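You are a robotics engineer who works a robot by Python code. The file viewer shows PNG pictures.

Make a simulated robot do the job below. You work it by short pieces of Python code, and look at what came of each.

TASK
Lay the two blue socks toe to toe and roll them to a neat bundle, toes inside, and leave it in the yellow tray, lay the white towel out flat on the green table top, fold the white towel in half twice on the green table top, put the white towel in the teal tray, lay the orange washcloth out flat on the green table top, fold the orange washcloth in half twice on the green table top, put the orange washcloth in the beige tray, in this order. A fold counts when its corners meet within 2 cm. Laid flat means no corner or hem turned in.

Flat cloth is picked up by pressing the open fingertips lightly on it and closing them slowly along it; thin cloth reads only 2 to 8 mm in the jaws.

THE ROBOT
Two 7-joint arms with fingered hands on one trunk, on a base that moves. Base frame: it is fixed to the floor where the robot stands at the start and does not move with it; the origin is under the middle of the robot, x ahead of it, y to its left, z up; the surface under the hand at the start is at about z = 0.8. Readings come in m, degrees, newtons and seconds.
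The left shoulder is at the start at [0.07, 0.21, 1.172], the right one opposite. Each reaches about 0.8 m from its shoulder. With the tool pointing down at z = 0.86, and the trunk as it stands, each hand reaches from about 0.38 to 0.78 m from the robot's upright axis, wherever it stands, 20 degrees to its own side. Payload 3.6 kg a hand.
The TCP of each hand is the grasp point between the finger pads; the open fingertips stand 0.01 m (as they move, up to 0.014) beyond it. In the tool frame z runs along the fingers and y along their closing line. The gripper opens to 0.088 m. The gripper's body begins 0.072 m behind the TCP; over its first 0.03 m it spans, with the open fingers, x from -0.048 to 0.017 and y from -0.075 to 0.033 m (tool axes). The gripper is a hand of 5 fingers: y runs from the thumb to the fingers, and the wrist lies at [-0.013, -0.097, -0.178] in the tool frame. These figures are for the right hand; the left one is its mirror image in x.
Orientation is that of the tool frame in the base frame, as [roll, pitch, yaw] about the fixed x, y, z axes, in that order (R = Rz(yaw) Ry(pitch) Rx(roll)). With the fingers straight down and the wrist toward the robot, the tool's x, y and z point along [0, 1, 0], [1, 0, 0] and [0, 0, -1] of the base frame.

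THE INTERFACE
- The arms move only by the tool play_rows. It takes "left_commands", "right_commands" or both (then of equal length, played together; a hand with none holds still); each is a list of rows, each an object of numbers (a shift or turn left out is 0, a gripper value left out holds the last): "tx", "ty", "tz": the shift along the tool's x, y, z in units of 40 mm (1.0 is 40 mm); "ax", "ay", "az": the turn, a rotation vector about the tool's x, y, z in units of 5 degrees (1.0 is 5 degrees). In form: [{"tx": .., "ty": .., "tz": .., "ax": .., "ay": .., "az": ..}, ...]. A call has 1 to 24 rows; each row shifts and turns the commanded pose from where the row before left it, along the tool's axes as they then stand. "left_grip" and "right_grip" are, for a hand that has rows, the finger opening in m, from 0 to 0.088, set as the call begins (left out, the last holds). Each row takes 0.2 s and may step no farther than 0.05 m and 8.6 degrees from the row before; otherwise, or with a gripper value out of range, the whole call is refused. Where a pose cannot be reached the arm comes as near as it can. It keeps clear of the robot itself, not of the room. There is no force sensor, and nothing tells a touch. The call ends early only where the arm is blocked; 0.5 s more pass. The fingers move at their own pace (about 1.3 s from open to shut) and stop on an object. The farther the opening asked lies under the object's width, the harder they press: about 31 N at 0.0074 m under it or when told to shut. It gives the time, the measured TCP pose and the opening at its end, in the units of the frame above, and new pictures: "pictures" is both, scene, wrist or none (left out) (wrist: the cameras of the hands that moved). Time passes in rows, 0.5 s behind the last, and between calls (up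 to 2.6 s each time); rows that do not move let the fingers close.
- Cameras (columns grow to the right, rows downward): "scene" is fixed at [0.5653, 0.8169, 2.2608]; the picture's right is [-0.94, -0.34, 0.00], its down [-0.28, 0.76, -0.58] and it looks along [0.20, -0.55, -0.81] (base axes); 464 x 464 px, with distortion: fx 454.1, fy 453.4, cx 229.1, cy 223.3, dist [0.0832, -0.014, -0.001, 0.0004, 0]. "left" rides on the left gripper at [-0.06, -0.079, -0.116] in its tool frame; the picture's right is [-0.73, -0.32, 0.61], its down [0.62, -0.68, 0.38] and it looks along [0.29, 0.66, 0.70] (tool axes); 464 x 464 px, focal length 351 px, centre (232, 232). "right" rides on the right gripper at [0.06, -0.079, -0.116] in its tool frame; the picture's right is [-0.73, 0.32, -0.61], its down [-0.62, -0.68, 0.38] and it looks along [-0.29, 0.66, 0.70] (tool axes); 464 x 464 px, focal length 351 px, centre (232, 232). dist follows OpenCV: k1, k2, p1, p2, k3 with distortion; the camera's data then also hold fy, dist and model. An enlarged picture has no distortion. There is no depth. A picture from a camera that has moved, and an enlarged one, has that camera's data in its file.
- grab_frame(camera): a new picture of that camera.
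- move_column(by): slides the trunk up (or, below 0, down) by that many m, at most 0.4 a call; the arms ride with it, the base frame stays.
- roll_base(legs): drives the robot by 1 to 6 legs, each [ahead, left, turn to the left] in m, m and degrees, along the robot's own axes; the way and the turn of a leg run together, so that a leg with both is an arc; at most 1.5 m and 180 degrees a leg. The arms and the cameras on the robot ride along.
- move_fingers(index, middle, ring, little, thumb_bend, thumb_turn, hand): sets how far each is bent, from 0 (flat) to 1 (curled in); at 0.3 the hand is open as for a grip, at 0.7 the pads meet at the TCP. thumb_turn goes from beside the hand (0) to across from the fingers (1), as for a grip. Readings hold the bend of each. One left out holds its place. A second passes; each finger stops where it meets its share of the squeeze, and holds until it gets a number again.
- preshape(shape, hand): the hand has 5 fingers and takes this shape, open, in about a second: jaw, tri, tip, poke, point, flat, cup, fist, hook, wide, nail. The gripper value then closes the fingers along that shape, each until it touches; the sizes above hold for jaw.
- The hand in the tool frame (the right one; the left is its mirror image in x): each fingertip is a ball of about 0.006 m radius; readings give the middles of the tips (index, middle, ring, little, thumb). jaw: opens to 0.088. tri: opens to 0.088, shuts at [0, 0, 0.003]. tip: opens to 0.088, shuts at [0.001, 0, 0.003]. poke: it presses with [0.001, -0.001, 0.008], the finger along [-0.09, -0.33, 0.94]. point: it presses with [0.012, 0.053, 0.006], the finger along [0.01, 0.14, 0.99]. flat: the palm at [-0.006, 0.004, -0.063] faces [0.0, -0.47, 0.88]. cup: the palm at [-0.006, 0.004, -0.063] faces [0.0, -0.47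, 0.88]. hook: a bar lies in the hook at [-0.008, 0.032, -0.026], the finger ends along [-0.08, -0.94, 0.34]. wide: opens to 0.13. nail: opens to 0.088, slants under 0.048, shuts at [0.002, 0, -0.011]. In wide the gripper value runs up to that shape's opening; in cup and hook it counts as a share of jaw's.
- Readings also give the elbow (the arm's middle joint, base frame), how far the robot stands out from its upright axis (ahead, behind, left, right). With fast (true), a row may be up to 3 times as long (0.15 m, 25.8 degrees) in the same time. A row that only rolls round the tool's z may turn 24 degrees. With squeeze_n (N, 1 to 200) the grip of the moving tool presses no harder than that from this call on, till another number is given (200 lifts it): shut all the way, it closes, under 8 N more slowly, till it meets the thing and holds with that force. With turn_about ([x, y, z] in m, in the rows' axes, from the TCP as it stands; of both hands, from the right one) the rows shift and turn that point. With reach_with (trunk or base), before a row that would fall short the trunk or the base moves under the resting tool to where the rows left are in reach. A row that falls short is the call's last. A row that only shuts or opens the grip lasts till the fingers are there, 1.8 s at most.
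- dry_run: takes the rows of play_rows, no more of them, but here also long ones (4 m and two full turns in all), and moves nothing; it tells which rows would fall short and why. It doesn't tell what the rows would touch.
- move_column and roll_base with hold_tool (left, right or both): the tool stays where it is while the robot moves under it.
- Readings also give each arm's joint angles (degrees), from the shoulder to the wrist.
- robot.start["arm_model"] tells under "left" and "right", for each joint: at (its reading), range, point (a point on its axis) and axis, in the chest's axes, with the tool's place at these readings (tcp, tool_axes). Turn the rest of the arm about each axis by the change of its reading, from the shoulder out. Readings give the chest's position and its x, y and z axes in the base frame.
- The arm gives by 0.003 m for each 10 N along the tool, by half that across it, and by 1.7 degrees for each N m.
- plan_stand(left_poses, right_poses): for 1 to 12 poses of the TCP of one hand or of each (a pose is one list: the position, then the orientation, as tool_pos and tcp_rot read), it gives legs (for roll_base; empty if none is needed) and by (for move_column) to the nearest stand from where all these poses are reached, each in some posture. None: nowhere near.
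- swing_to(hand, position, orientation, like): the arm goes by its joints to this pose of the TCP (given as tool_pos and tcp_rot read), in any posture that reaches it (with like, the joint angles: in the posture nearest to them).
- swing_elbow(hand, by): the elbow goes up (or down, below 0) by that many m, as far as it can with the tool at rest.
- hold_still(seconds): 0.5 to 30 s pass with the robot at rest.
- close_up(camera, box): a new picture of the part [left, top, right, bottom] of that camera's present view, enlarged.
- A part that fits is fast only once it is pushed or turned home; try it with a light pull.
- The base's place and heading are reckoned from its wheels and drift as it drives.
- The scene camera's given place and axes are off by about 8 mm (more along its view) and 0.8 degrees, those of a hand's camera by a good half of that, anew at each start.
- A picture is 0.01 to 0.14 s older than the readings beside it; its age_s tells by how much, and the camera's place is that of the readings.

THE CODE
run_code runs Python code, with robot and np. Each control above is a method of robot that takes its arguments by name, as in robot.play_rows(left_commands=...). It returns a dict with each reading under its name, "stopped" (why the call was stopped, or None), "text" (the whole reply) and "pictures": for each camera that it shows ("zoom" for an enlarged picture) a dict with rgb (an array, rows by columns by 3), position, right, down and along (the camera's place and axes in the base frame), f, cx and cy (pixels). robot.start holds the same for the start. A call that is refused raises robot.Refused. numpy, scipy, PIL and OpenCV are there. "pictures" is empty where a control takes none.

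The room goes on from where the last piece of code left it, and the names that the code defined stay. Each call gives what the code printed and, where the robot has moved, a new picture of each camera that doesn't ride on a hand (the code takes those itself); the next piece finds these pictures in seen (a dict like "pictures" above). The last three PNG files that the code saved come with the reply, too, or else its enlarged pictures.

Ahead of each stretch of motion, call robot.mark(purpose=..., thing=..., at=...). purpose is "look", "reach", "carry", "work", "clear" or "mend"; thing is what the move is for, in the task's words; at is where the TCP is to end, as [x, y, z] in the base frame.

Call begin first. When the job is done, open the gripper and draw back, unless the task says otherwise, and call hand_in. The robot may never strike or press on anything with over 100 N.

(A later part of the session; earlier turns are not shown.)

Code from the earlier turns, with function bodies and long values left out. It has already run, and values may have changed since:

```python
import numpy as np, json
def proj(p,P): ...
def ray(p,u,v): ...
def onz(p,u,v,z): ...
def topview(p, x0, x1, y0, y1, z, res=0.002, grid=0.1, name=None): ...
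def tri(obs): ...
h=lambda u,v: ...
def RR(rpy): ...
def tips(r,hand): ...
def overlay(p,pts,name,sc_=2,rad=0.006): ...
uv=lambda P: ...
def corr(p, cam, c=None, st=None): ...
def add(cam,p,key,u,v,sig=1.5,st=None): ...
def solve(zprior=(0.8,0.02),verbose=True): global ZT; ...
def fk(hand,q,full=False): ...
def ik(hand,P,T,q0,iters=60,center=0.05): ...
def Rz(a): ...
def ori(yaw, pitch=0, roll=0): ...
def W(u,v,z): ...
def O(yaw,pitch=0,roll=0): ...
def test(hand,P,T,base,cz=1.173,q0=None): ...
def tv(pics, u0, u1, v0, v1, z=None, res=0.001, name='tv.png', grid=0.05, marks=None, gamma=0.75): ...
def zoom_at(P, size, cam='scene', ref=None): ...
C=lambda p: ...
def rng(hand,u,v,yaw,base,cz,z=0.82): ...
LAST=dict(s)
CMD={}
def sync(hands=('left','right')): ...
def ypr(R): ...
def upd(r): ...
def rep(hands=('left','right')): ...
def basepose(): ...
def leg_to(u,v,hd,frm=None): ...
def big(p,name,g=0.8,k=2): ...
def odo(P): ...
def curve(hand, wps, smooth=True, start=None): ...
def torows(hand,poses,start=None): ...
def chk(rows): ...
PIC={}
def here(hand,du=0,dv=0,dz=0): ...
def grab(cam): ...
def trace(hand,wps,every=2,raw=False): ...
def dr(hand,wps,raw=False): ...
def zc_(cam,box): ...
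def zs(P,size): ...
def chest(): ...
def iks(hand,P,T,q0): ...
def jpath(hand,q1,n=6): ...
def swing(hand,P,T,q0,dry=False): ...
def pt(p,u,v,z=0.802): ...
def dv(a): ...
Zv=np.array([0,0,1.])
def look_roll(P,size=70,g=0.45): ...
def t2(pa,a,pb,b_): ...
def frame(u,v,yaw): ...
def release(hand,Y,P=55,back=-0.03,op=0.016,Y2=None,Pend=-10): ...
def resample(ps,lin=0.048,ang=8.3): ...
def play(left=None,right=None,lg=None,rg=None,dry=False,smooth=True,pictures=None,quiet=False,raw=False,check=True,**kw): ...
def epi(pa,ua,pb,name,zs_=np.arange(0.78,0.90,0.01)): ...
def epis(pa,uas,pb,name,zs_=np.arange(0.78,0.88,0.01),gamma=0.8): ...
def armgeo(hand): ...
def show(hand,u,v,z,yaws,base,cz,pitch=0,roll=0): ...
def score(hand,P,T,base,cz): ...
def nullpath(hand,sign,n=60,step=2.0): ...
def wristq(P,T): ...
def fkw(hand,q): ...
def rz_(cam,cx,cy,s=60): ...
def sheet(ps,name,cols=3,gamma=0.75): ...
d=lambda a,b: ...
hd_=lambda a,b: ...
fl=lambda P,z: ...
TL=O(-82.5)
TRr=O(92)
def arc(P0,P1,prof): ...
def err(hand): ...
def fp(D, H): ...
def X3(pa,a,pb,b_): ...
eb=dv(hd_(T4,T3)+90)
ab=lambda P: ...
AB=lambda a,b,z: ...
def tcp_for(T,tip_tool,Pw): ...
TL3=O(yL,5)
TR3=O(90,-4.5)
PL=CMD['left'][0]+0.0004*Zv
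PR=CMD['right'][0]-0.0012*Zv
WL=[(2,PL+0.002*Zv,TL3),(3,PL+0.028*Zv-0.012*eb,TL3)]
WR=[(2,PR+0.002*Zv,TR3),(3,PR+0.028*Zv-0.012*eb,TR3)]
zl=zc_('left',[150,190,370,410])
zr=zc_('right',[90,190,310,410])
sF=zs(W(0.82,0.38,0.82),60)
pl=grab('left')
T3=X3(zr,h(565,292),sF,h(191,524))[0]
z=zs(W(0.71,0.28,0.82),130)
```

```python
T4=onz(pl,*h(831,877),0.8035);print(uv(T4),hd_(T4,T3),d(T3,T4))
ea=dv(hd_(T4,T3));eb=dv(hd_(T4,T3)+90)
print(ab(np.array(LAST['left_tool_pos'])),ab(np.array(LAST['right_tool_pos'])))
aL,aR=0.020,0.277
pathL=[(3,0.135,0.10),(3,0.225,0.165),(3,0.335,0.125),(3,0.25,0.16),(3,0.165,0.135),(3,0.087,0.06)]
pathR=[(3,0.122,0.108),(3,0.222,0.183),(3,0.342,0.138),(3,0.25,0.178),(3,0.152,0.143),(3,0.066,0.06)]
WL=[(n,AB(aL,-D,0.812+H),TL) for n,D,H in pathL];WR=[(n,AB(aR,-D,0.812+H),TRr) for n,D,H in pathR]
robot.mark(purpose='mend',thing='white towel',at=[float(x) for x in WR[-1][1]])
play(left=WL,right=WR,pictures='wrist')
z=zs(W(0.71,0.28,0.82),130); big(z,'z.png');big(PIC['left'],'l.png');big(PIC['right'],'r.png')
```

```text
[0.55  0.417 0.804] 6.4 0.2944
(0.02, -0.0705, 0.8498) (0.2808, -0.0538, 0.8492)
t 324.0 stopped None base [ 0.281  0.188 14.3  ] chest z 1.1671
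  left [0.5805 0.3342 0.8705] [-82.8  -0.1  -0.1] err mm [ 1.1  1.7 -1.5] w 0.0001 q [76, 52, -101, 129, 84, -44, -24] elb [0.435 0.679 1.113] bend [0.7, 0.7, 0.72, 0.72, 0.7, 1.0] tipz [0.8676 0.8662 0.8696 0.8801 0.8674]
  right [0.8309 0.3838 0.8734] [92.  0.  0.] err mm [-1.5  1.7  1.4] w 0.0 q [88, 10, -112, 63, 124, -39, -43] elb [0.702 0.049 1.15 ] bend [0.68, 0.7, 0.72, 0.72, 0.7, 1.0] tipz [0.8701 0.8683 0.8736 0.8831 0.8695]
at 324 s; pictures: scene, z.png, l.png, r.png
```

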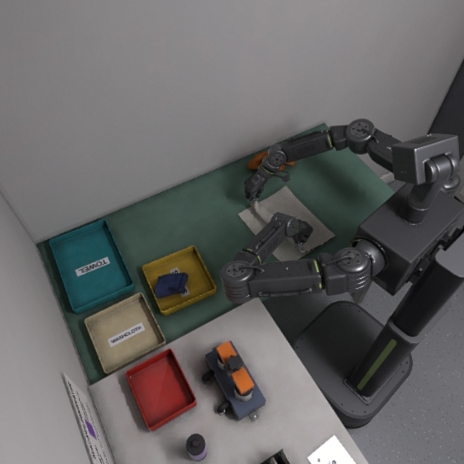

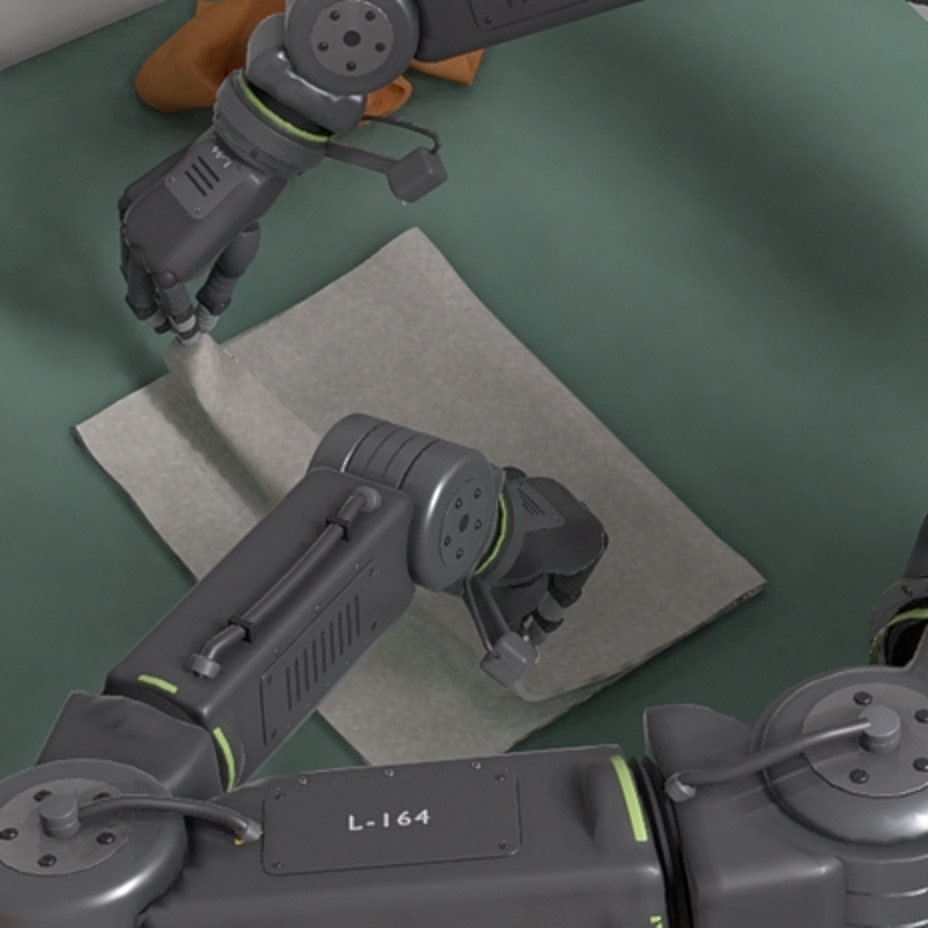

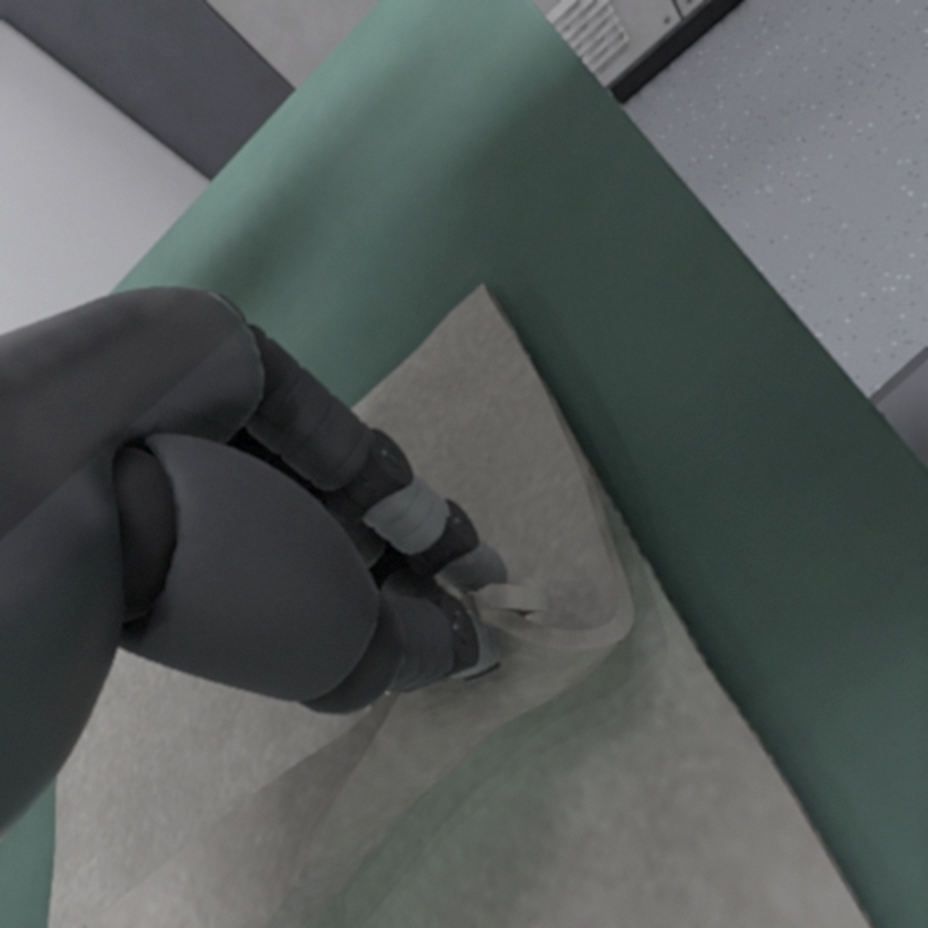

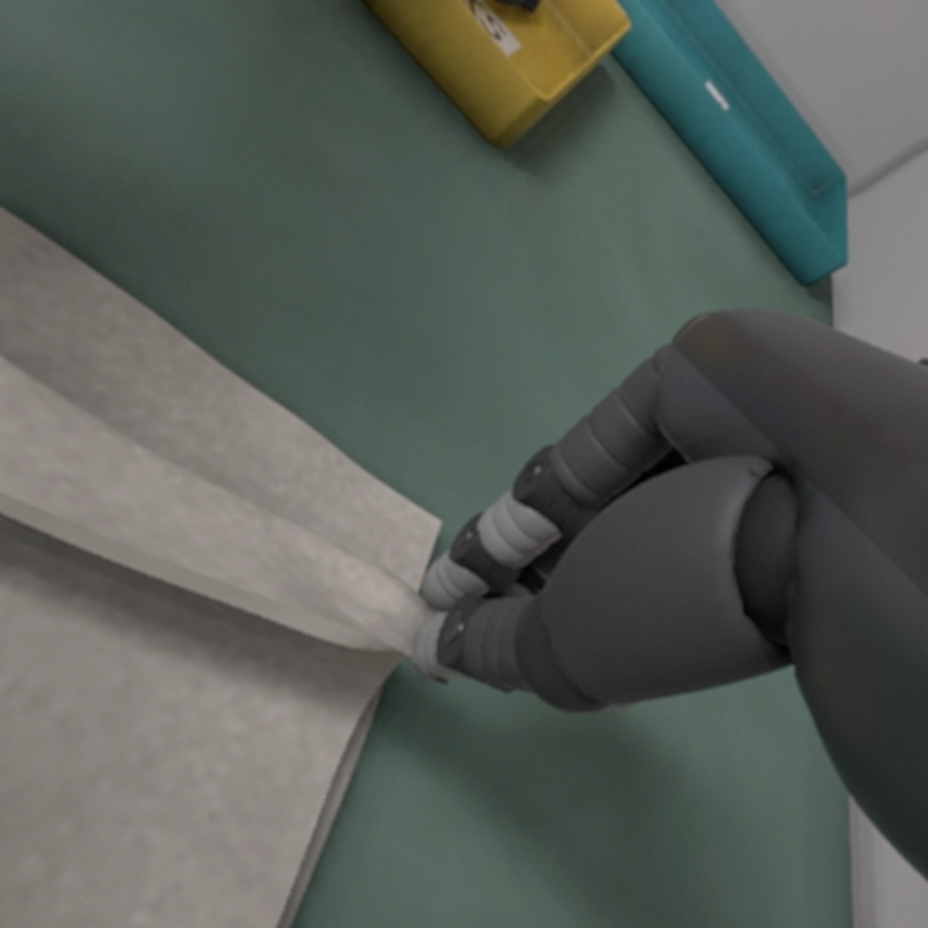

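```python
print('T3',ab(onz(z,*h(77,427),0.811)),ab(onz(PIC['right'],*h(442,522),0.811)))
print('near',ab(onz(z,*h(767,582),0.811)),ab(X3(z,h(766,580),PIC['left'],h(485,284))[0]))
for q in [(416,227),(480,305),(600,425),(700,520)]:print(ab(onz(z,*h(*q),0.815)))
sM=zs(W(0.58,0.22,0.81),40);big(sM,'sM.png',0.55)
zl=zc_('left',[170,200,350,380]);zr=zc_('right',[114,220,294,400]);sF=zs(W(0.82,0.38,0.84),50)
sheet([zl,zr,sF],'s.png',3,0.6)
```

```text
T3 (0.2942, -0.0002, 0.811) (0.2931, -0.0018, 0.811)
near (-0.0045, -0.2385, 0.811) (-0.0032, -0.2406, 0.807)
(0.2936, -0.242, 0.815)
(0.2279, -0.2346, 0.815)
(0.1243, -0.2333, 0.815)
(0.0447, -0.2345, 0.815)
at 324 s; pictures: sM.png, s.png
```

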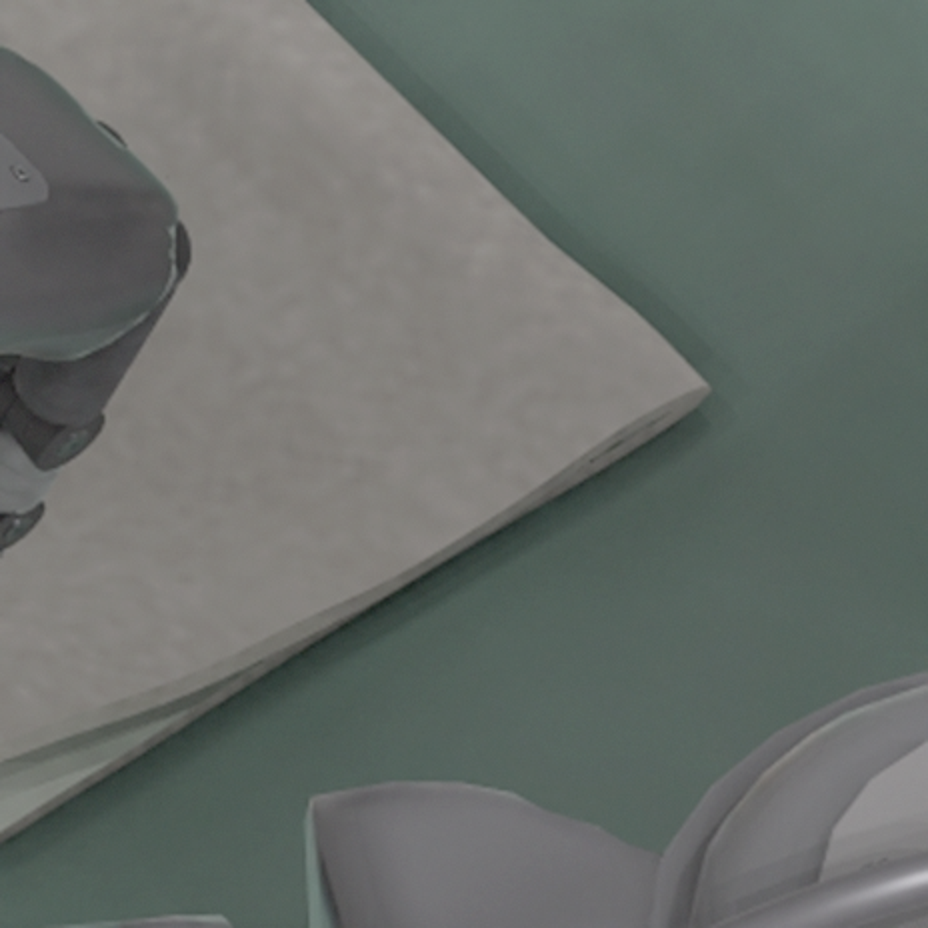

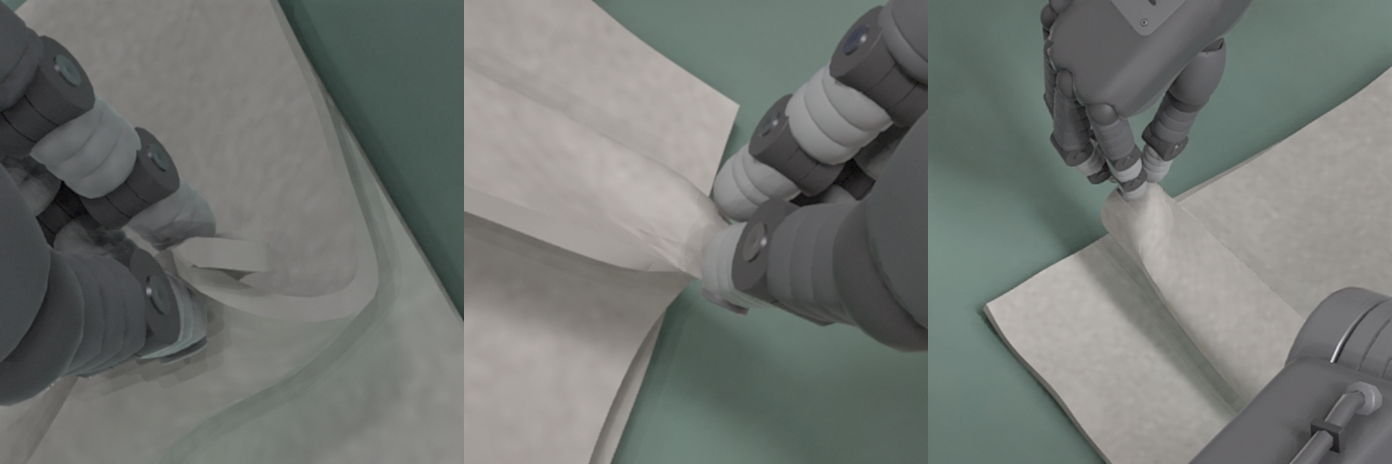

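```python
TL4=O(-83,-28,0);TR4=O(92,20,-20)
WL=[(4,AB(aL-0.002,-0.042,0.834),TL4)];WR=[(4,AB(aR+0.004,-0.02,0.834),TR4)]
print(dr('left',WL),dr('right',WR));trace('left',WL,4);trace('right',WR,4)
print(uv(WL[0][1]+TL4@np.array([0.013,-0.097,-0.178])),uv(WL[0][1]+TL4@np.array([-0.06,-0.079,-0.116])))
```

```text
every row is in reach every row is in reach
4 [ 38.  64. -72. 115. 129. -43. -89.] 0.0 0.0 elb [0.333 0.695 1.047] wr [0.564 0.546 0.945]
4 [  79.   -6. -102.   53.   72.  -53.  -13.] 0.0 0.0 elb [0.672 0.134 1.105] wr [0.776 0.396 1.026]
[0.565 0.547 0.946] [0.498 0.493 0.899]
at 324 s; pictures: scene
```

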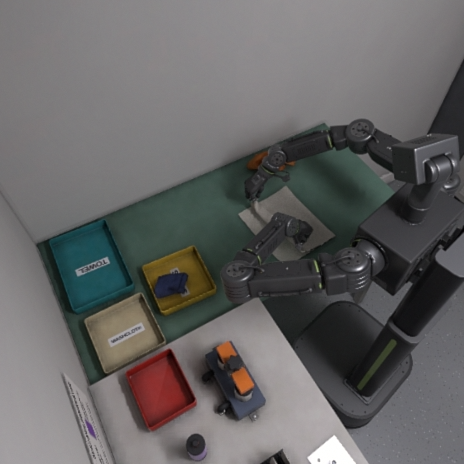

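```python
TL4=O(-80,-15,-5)
WL=[(4,AB(aL-0.002,-0.042,0.834),TL4)];trace('left',WL,4)
robot.mark(purpose='work',thing='white towel',at=[float(x) for x in WR[-1][1]])
play(left=WL,right=WR,pictures='wrist')
z=zs(W(0.71,0.3,0.82),120); big(z,'z.png');big(PIC['left'],'l.png',0.6);big(PIC['right'],'r.png')
```

```text
4 [ 53.  63. -85. 120. 110. -40. -61.] 0.0 0.0 elb [0.361 0.699 1.071] wr [0.573 0.519 0.979]
t 325.4 stopped None base [ 0.281  0.188 14.3  ] chest z 1.1658
  left [0.573  0.3778 0.8355] [-80.4 -15.   -4.8] err mm [0.6 0.8 1.5] w 0.0001 q [63, 64, -96, 120, 116, -37, -65] elb [0.37  0.698 1.091] bend [0.7, 0.7, 0.72, 0.72, 0.7, 1.0] tipz [0.8335 0.8307 0.8326 0.8419 0.83  ]
  right [0.833  0.4298 0.8351] [ 91.7  20.  -20. ] err mm [1.7 1.6 1.1] w 0.0 q [91, -11, -126, 52, 96, -40, -12] elb [0.664 0.155 1.156] bend [0.69, 0.7, 0.72, 0.72, 0.7, 1.0] tipz [0.8293 0.8326 0.8434 0.8558 0.835 ]
at 325 s; pictures: scene, z.png, l.png, r.png
```

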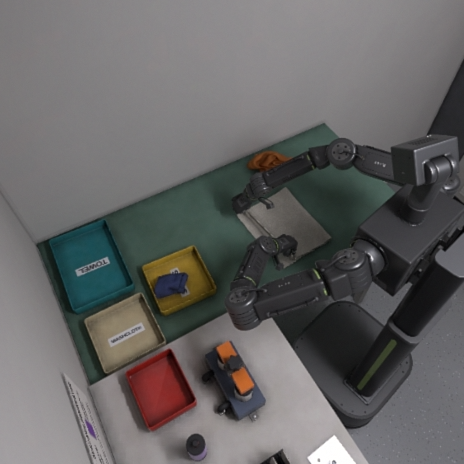

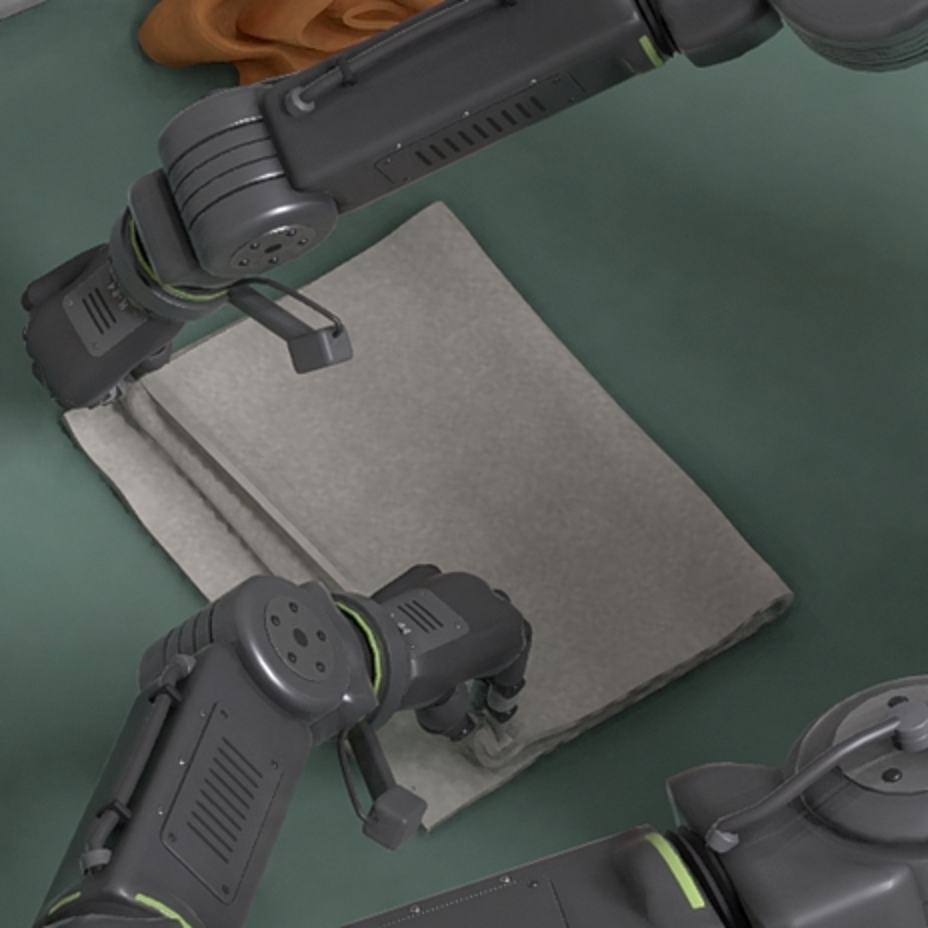

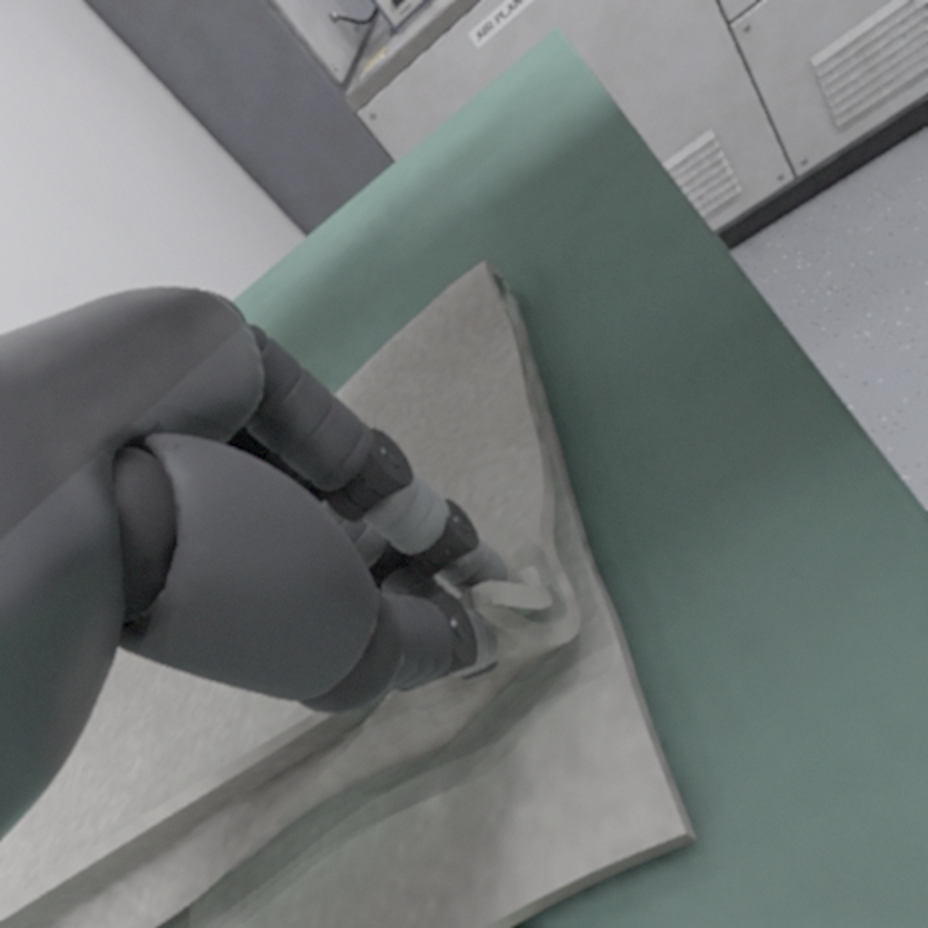

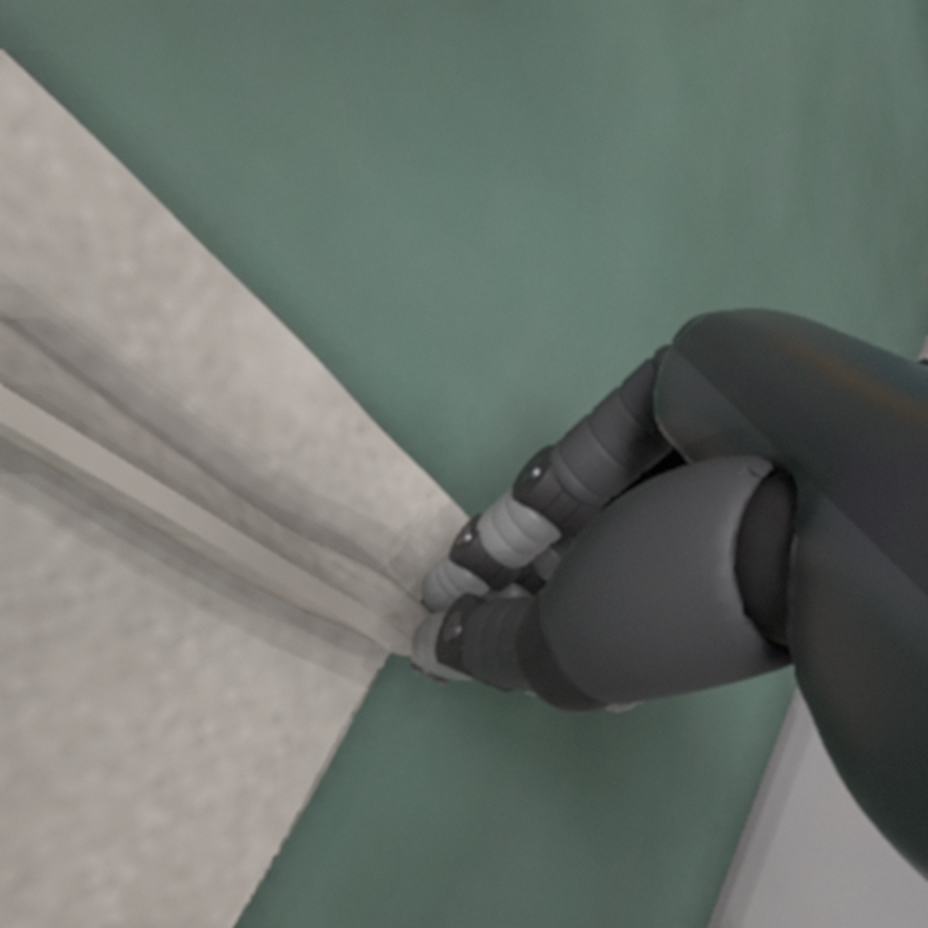

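```python
pl=PIC['left'];pr=PIC['right']
print('T4',ab(onz(pl,*h(690,833),0.804)),'T3',ab(onz(z,*h(65,413),0.811)))
print('near',ab(onz(z,*h(794,598),0.811)))
for q in [(440,200),(530,305),(640,428),(730,525)]:print(ab(onz(z,*h(*q),0.815)))
print('hem',[ (ab(X3(z,h(*a),pr,h(*b))[0]),X3(z,h(*a),pr,h(*b))[1]) for a,b in [((150,385),(388,645))]])
sM=zs(W(0.56,0.3,0.81),66);big(sM,'sM.png',0.55)
sF=zs(W(0.80,0.41,0.82),44);big(sF,'sF.png',0.6)
zl=zc_('left',[170,220,370,420]);big(zl,'l.png',0.55)
```

```text
T4 (0.0003, 0.0075, 0.804) T3 (0.2953, 0.0057, 0.811)
near (-0.0057, -0.2185, 0.811)
(0.2903, -0.2376, 0.815)
(0.208, -0.2301, 0.815)
(0.1147, -0.2237, 0.815)
(0.0434, -0.2201, 0.815)
hem [((0.2738, -0.032, 0.8278), 0.0005)]
at 325 s; pictures: sM.png, sF.png, l.png
```

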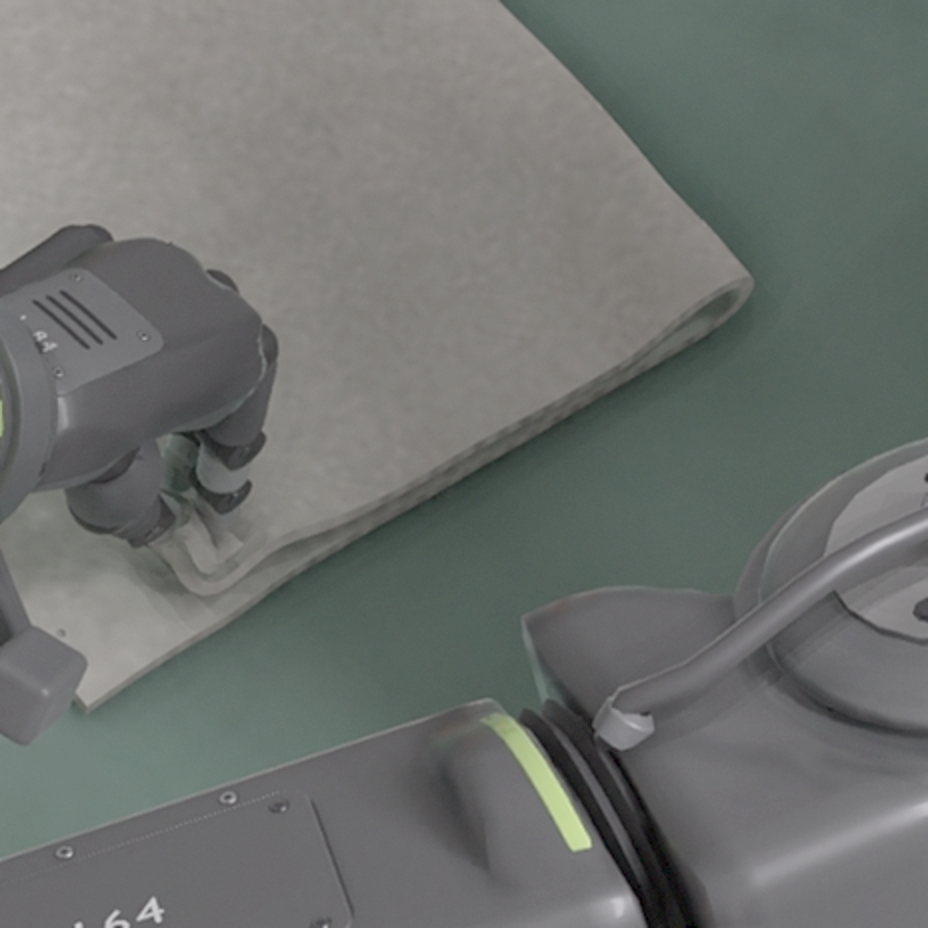

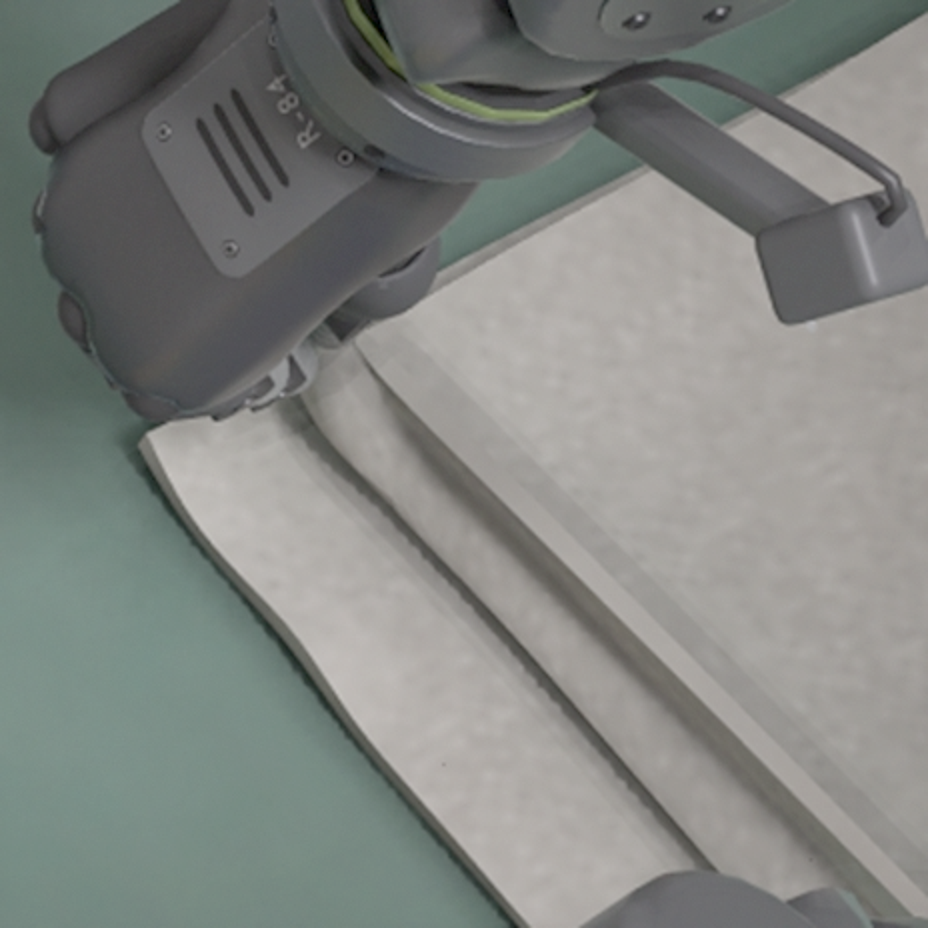

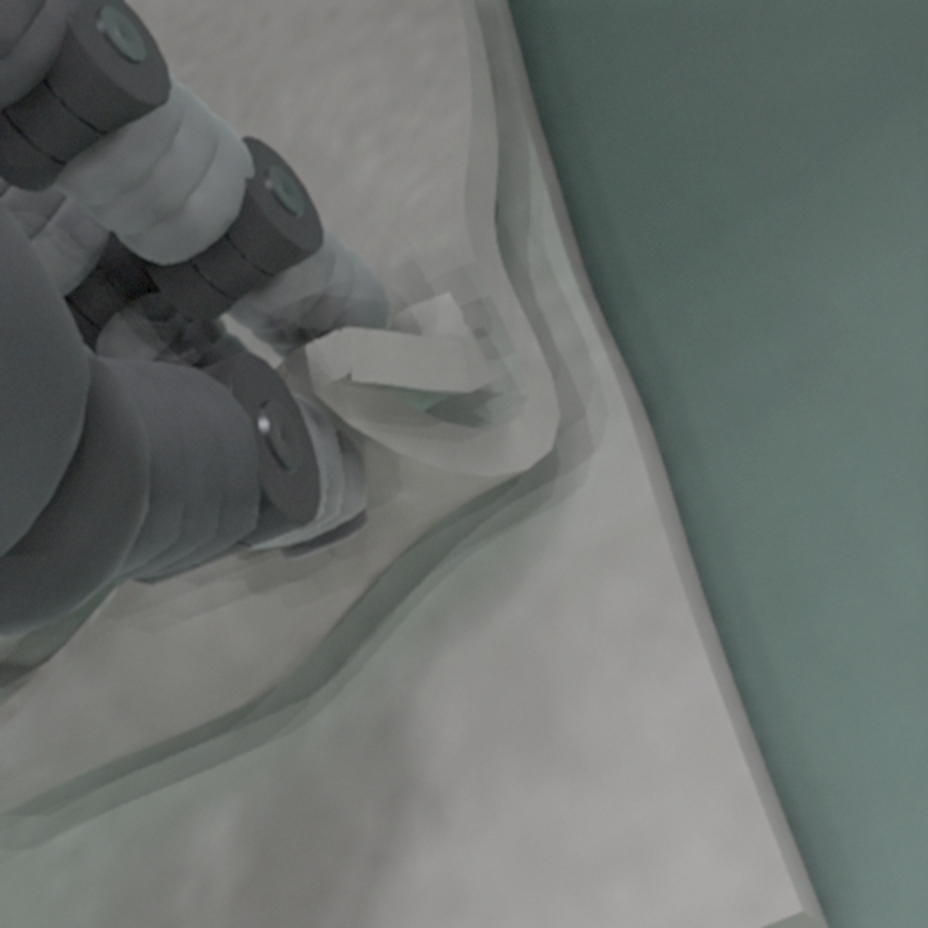

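```python
for nm,a,b in [('Lcorner',(535,455),(203,585)),('apex',(325,360),(180,505)),('tailbend',(480,365),(210,565)),('tail end',(448,298),(238,543)),('hump',(482,200),(275,545))]:
    X,e=X3(zl,h(*a),sM,h(*b));print(nm,ab(X),e)
print([ab(t) for t in tips(LAST,'left')])
print('T4',ab(X3(pl,h(690,833),sM,h(88,708))[0]),'fold',ab(X3(pl,h(487,263),sM,h(748,275))[0]))
print([ab(onz(sF,*h(*q),0.812)) for q in [(310,410),(450,580),(700,850)]],[ab(onz(sF,*h(*q),0.83)) for q in [(365,345),(560,540),(900,890)]])
print([ab(onz(pr,*h(*q),0.83)) for q in [(385,645),(200,520),(0,400)]])
```

```text
Lcorner (0.0108, -0.0397, 0.8054) 0.0005
apex (0.0199, -0.0387, 0.8315) 0.003
tailbend (0.0067, -0.0366, 0.8235) 0.001
tail end (0.0086, -0.0478, 0.8216) 0.0007
hump (0.0012, -0.0535, 0.8248) 0.0008
[(0.0144, -0.044, 0.8335), (0.0295, -0.0455, 0.8307), (0.0416, -0.0399, 0.8326), (0.055, -0.0369, 0.8419), (0.0233, -0.0336, 0.83)]
T4 (-0.0023, 0.0111, 0.812) fold (-0.0057, -0.2142, 0.8195)
[(0.2807, -0.0212, 0.812), (0.234, -0.0188, 0.812), (0.1594, -0.0193, 0.812)] [(0.2763, -0.0302, 0.83), (0.2195, -0.0324, 0.83), (0.1227, -0.0347, 0.83)]
[(0.2705, -0.0323, 0.83), (0.2242, -0.0315, 0.83), (0.1923, -0.0325, 0.83)]
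at 325 s; pictures: none, as the robot has not moved
```

```python
T4=T4+0.0075*eb;T3=T3+0.0057*eb
pathL=[(3,0.135,0.10),(3,0.235,0.16),(3,0.36,0.125),(4,0.485,0.10)]
pathR=[(3,0.112,0.105),(3,0.232,0.18),(3,0.375,0.135),(4,0.512,0.10)]
oL=[O(-82,-6),TL,TL,TL];oR=[O(92,8,-8),TRr,TRr,TRr]
WL=[(n,AB(aL,-D,0.812+H),o) for (n,D,H),o in zip(pathL,oL)];WR=[(n,AB(aR,-D,0.812+H),o) for (n,D,H),o in zip(pathR,oR)]
play(left=WL,right=WR,dry=True)
sh=0.08
for p in (-35,-45):
    print(score('left',AB(aL,-0.05-sh,0.83),O(-83,p),basepose(),1.167),test('left',AB(aL,-0.05-sh,0.83),O(-83,p),basepose(),1.167,LAST['left_joint angles']))
for p,r_ in ((35,0),(35,-15),(45,-20)):
    print(test('right',AB(aR,-0.02-sh,0.83),O(92,p,r_),basepose(),1.167,LAST['right_joint angles']))
```

```text
14 rows: every row is in reach
(np.float64(31.11229901091925), np.float64(0.3793373744310812), array([0.44 , 0.67 , 1.097])) (array([ 28.,  51., -63., 113., 120., -41., -83.]), np.float64(0.0), np.float64(0.0), array([0.347, 0.653, 0.985]))
(np.float64(41.94401911912568), np.float64(0.40278883607299687), array([0.404, 0.67 , 1.048])) (array([ 13.,  44., -46., 107., 124., -52., -92.]), np.float64(0.0), np.float64(0.0), array([0.315, 0.621, 0.943]))
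(array([  77.,  -19., -101.,   11.,   95.,  -75.,  -46.]), np.float64(0.0), np.float64(0.1), array([0.629, 0.195, 1.098]))
(array([  82.,   -4., -107.,   52.,   79.,  -65.,  -16.]), np.float64(0.0), np.float64(0.0), array([0.676, 0.124, 1.115]))
(array([  81.,  -12., -111.,   43.,   75.,  -72.,  -14.]), np.float64(0.0), np.float64(0.0), array([0.655, 0.162, 1.11 ]))
at 325 s; pictures: scene
```

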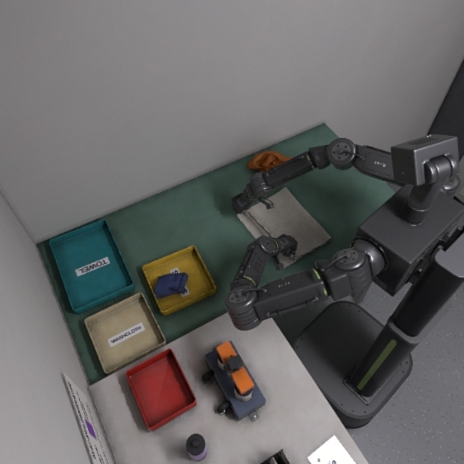

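```python
robot.mark(purpose='mend',thing='white towel',at=[float(x) for x in WR[-1][1]])
play(left=WL,right=WR,pictures='wrist')
z=zs(W(0.73,0.18,0.82),160); big(z,'z.png');big(PIC['left'],'l.png',0.6);big(PIC['right'],'r.png')
```

```text
t 328.9 stopped None base [ 0.281  0.188 14.3  ] chest z 1.1687
  left [ 0.6205 -0.0546  0.9119] [-83.2  -0.    0.1] err mm [-2.4  0.9 -0.1] w 0.0001 q [74, -22, -92, 81, 70, -54, 7] elb [0.585 0.335 1.092] bend [0.7, 0.7, 0.72, 0.72, 0.7, 1.0] tipz [0.9087 0.9069 0.9117 0.9217 0.909 ]
  right [ 0.8814 -0.0546  0.9097] [92.   0.2 -0.2] err mm [ 0.1 -0.9 -2.3] w 0.0 q [87, 64, -100, 69, 131, -69, -84] elb [ 0.617 -0.214  1.152] bend [0.68, 0.7, 0.72, 0.72, 0.7, 1.0] tipz [0.9054 0.9046 0.91   0.9195 0.9057]
at 329 s; pictures: scene, z.png, l.png, r.png
```

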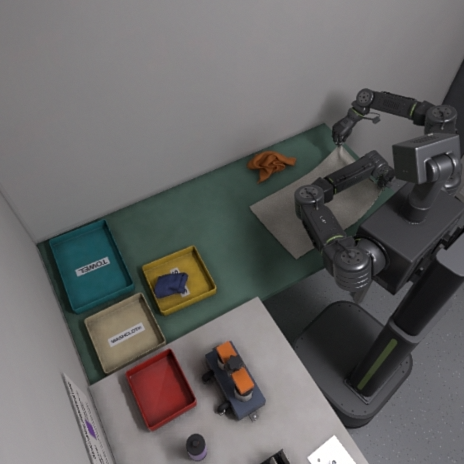

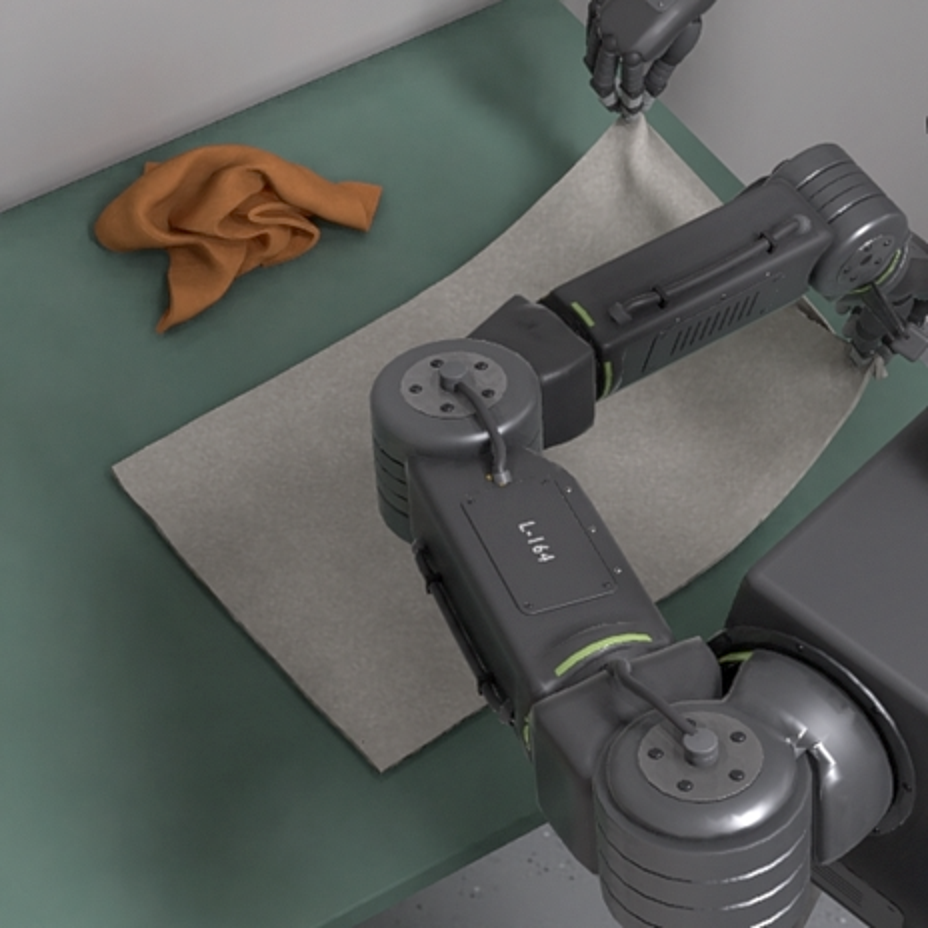

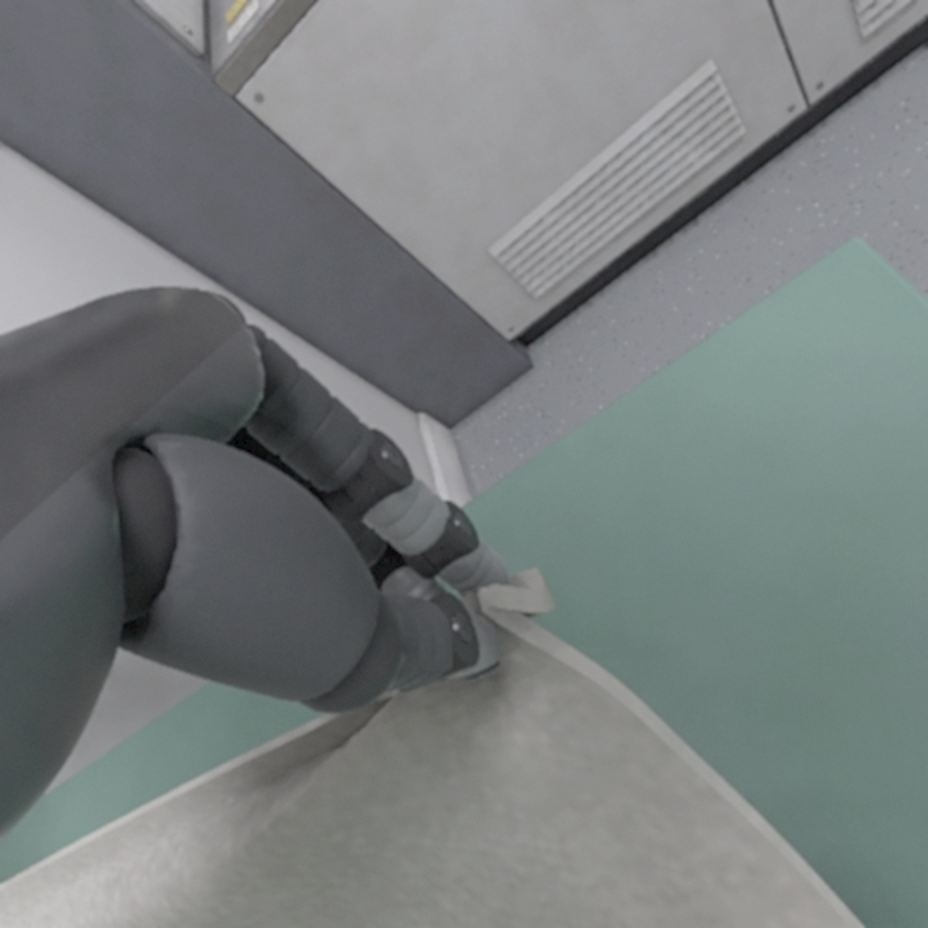

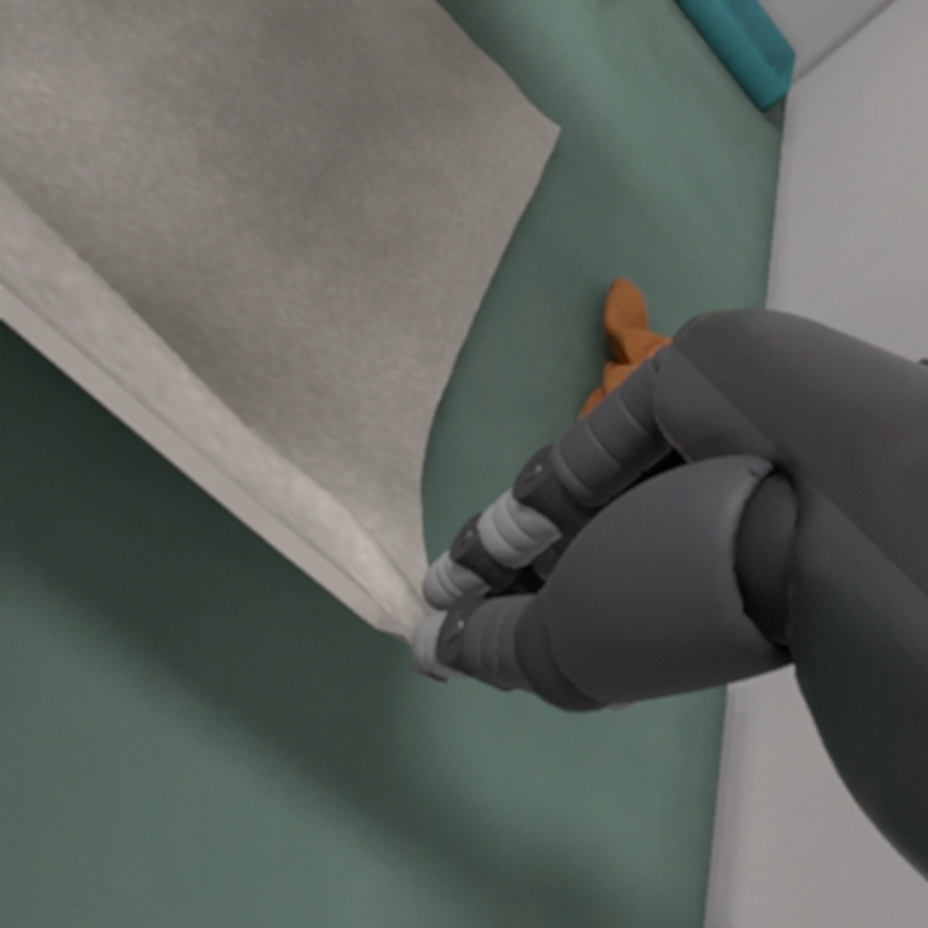

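```python
s3=zs(W(0.85,0.39,0.8),40);s4=zs(W(0.555,0.36,0.8),40);sheet([s3,s4],'s.png',2)
T3n=X3(z,h(113,468),PIC['right'],h(560,127));print(uv(T3n[0]),T3n[1])
T4n=onz(z,*h(383,769),0.8045);print(uv(T4n),ab(T4n),ab(T3n[0]))
T3=T3n[0];T4=T4n;ea=dv(hd_(T4,T3));eb=dv(hd_(T4,T3)+90);print(hd_(T4,T3),d(T3,T4))
def ona(p,q,a):
    P1=onz(p,*q,0.8);o=p['position'];t=(a-(o-T4)@ea)/((P1-o)@ea);return o+t*(P1-o)
print(ab(np.array(LAST['left_tool_pos'])),ab(np.array(LAST['right_tool_pos'])))
for pts,aa in (([(383,769),(480,708),(660,601),(730,553),(790,488),(838,430),(868,378)],[0,0,0,0,0,0.002,0.008]),([(113,468),(380,318),(450,272),(510,228),(570,170),(622,122)],[0.296,0.296,0.296,0.295,0.293,0.285])):
    X=np.array([ona(z,h(*q),a) for q,a in zip(pts,aa)]);print([ab(x) for x in X],np.linalg.norm(np.diff(X,axis=0),axis=1).sum())
```

```text
[0.852 0.391 0.808] 0.0007
[0.562 0.363 0.804] (0.0062, -0.0627, 0.8045) (0.2973, -0.0666, 0.8079)
5.6 0.2911
(0.0173, -0.4209, 0.9119) (0.277, -0.4464, 0.9097)
[(0.0, 0.0, 0.8045), (0.0, -0.0812, 0.8036), (0.0, -0.2416, 0.7926), (0.0, -0.3042, 0.7979), (0.0, -0.3469, 0.8384), (0.002, -0.3811, 0.8742), (0.008, -0.4029, 0.9071)] 0.45320263969734653
[(0.296, -0.0032, 0.8011), (0.296, -0.242, 0.8007), (0.296, -0.3065, 0.8088), (0.295, -0.3603, 0.823), (0.293, -0.4094, 0.8558), (0.285, -0.4438, 0.8912)] 0.4685427696863987
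at 329 s; pictures: s.png
```

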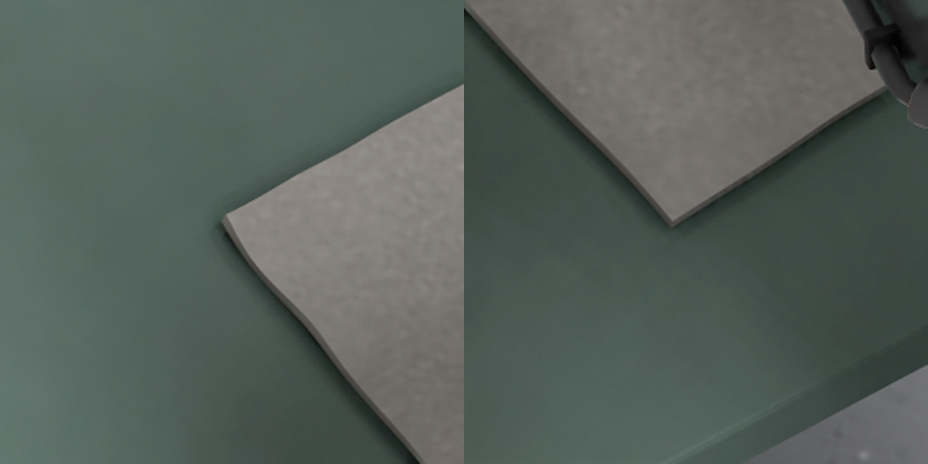

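```python
T4=onz(s4,673-464,222,0.8045);T3=onz(s3,228,215,0.808);ea=dv(hd_(T4,T3));eb=dv(hd_(T4,T3)+90);print(uv(T4),uv(T3),hd_(T4,T3),d(T3,T4))
yL=hd_(T4,T3)-90;aL,aR=0.018,0.278
pathL=[(3,0.335,0.135),(3,0.245,0.16),(3,0.168,0.128),(3,0.10,0.064),(3,0.066,0.024)]
pathR=[(3,0.35,0.145),(3,0.245,0.178),(3,0.152,0.141),(3,0.072,0.064),(3,0.026,0.022)]
oL=[O(yL,0),O(yL,-5),O(yL,-16),O(yL,-30),O(yL,-42)];oR=[O(92,0),O(92,4,-2),O(92,14,-7),O(92,25,-13),O(92,34,-18)]
WL=[(n,AB(aL,-D,0.812+H),o) for (n,D,H),o in zip(pathL,oL)];WR=[(n,AB(aR,-D,0.812+H),o) for (n,D,H),o in zip(pathR,oR)]
trace('left',WL,5);trace('right',WR,5)
robot.mark(purpose='work',thing='white towel',at=[float(x) for x in WR[-1][1]])
play(left=WL,right=WR,pictures='wrist')
z=zs(W(0.72,0.24,0.82),120); big(z,'z.png');big(PIC['left'],'l.png',0.6);big(PIC['right'],'r.png')
```

```text
[0.561 0.365 0.804] [0.854 0.391 0.808] 5.0 0.2941
5 [ 84.   7. -90. 114.  77. -51.  10.] 0.0 0.0 elb [0.591 0.494 1.136] wr [0.605 0.201 1.14 ]
10 [ 65.  42. -88. 127.  88. -35. -26.] 0.0 0.0 elb [0.468 0.644 1.067] wr [0.59  0.378 1.053]
15 [ 19.  47. -52. 108. 125. -51. -91.] 0.0 0.0 elb [0.331 0.634 0.962] wr [0.58  0.492 0.903]
5 [ 91.  54. -92.  87. 116. -65. -51.] 0.0 0.0 elb [ 0.654 -0.172  1.171] wr [0.873 0.023 1.167]
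10 [  92.   26. -101.   82.   92.  -59.  -23.] 0.0 0.0 elb [ 0.705 -0.033  1.174] wr [0.831 0.228 1.128]
15 [  81.   -4. -105.   53.   74.  -65.  -14.] 0.0 0.0 elb [0.677 0.124 1.114] wr [0.789 0.381 1.03 ]
t 332.6 stopped None base [ 0.281  0.188 14.3  ] chest z 1.1699
  left [0.5832 0.3018 0.8371] [-85.1 -42.4  -0.2] err mm [-1.1  1.   1.1] w 0.0001 q [29, 51, -65, 108, 136, -44, -98] elb [0.349 0.653 0.99 ] bend [0.7, 0.69, 0.72, 0.72, 0.7, 1.0] tipz [0.8357 0.8358 0.8355 0.8443 0.8289]
  right [0.8428 0.3623 0.8336] [ 91.9  34.2 -17.9] err mm [ 2.9 -1.  -0.4] w 0.0 q [86, -6, -115, 53, 83, -60, -13] elb [0.675 0.132 1.134] bend [0.7, 0.71, 0.72, 0.72, 0.7, 1.0] tipz [0.8281 0.8314 0.8413 0.8519 0.8354]
at 333 s; pictures: scene, z.png, l.png, r.png
```

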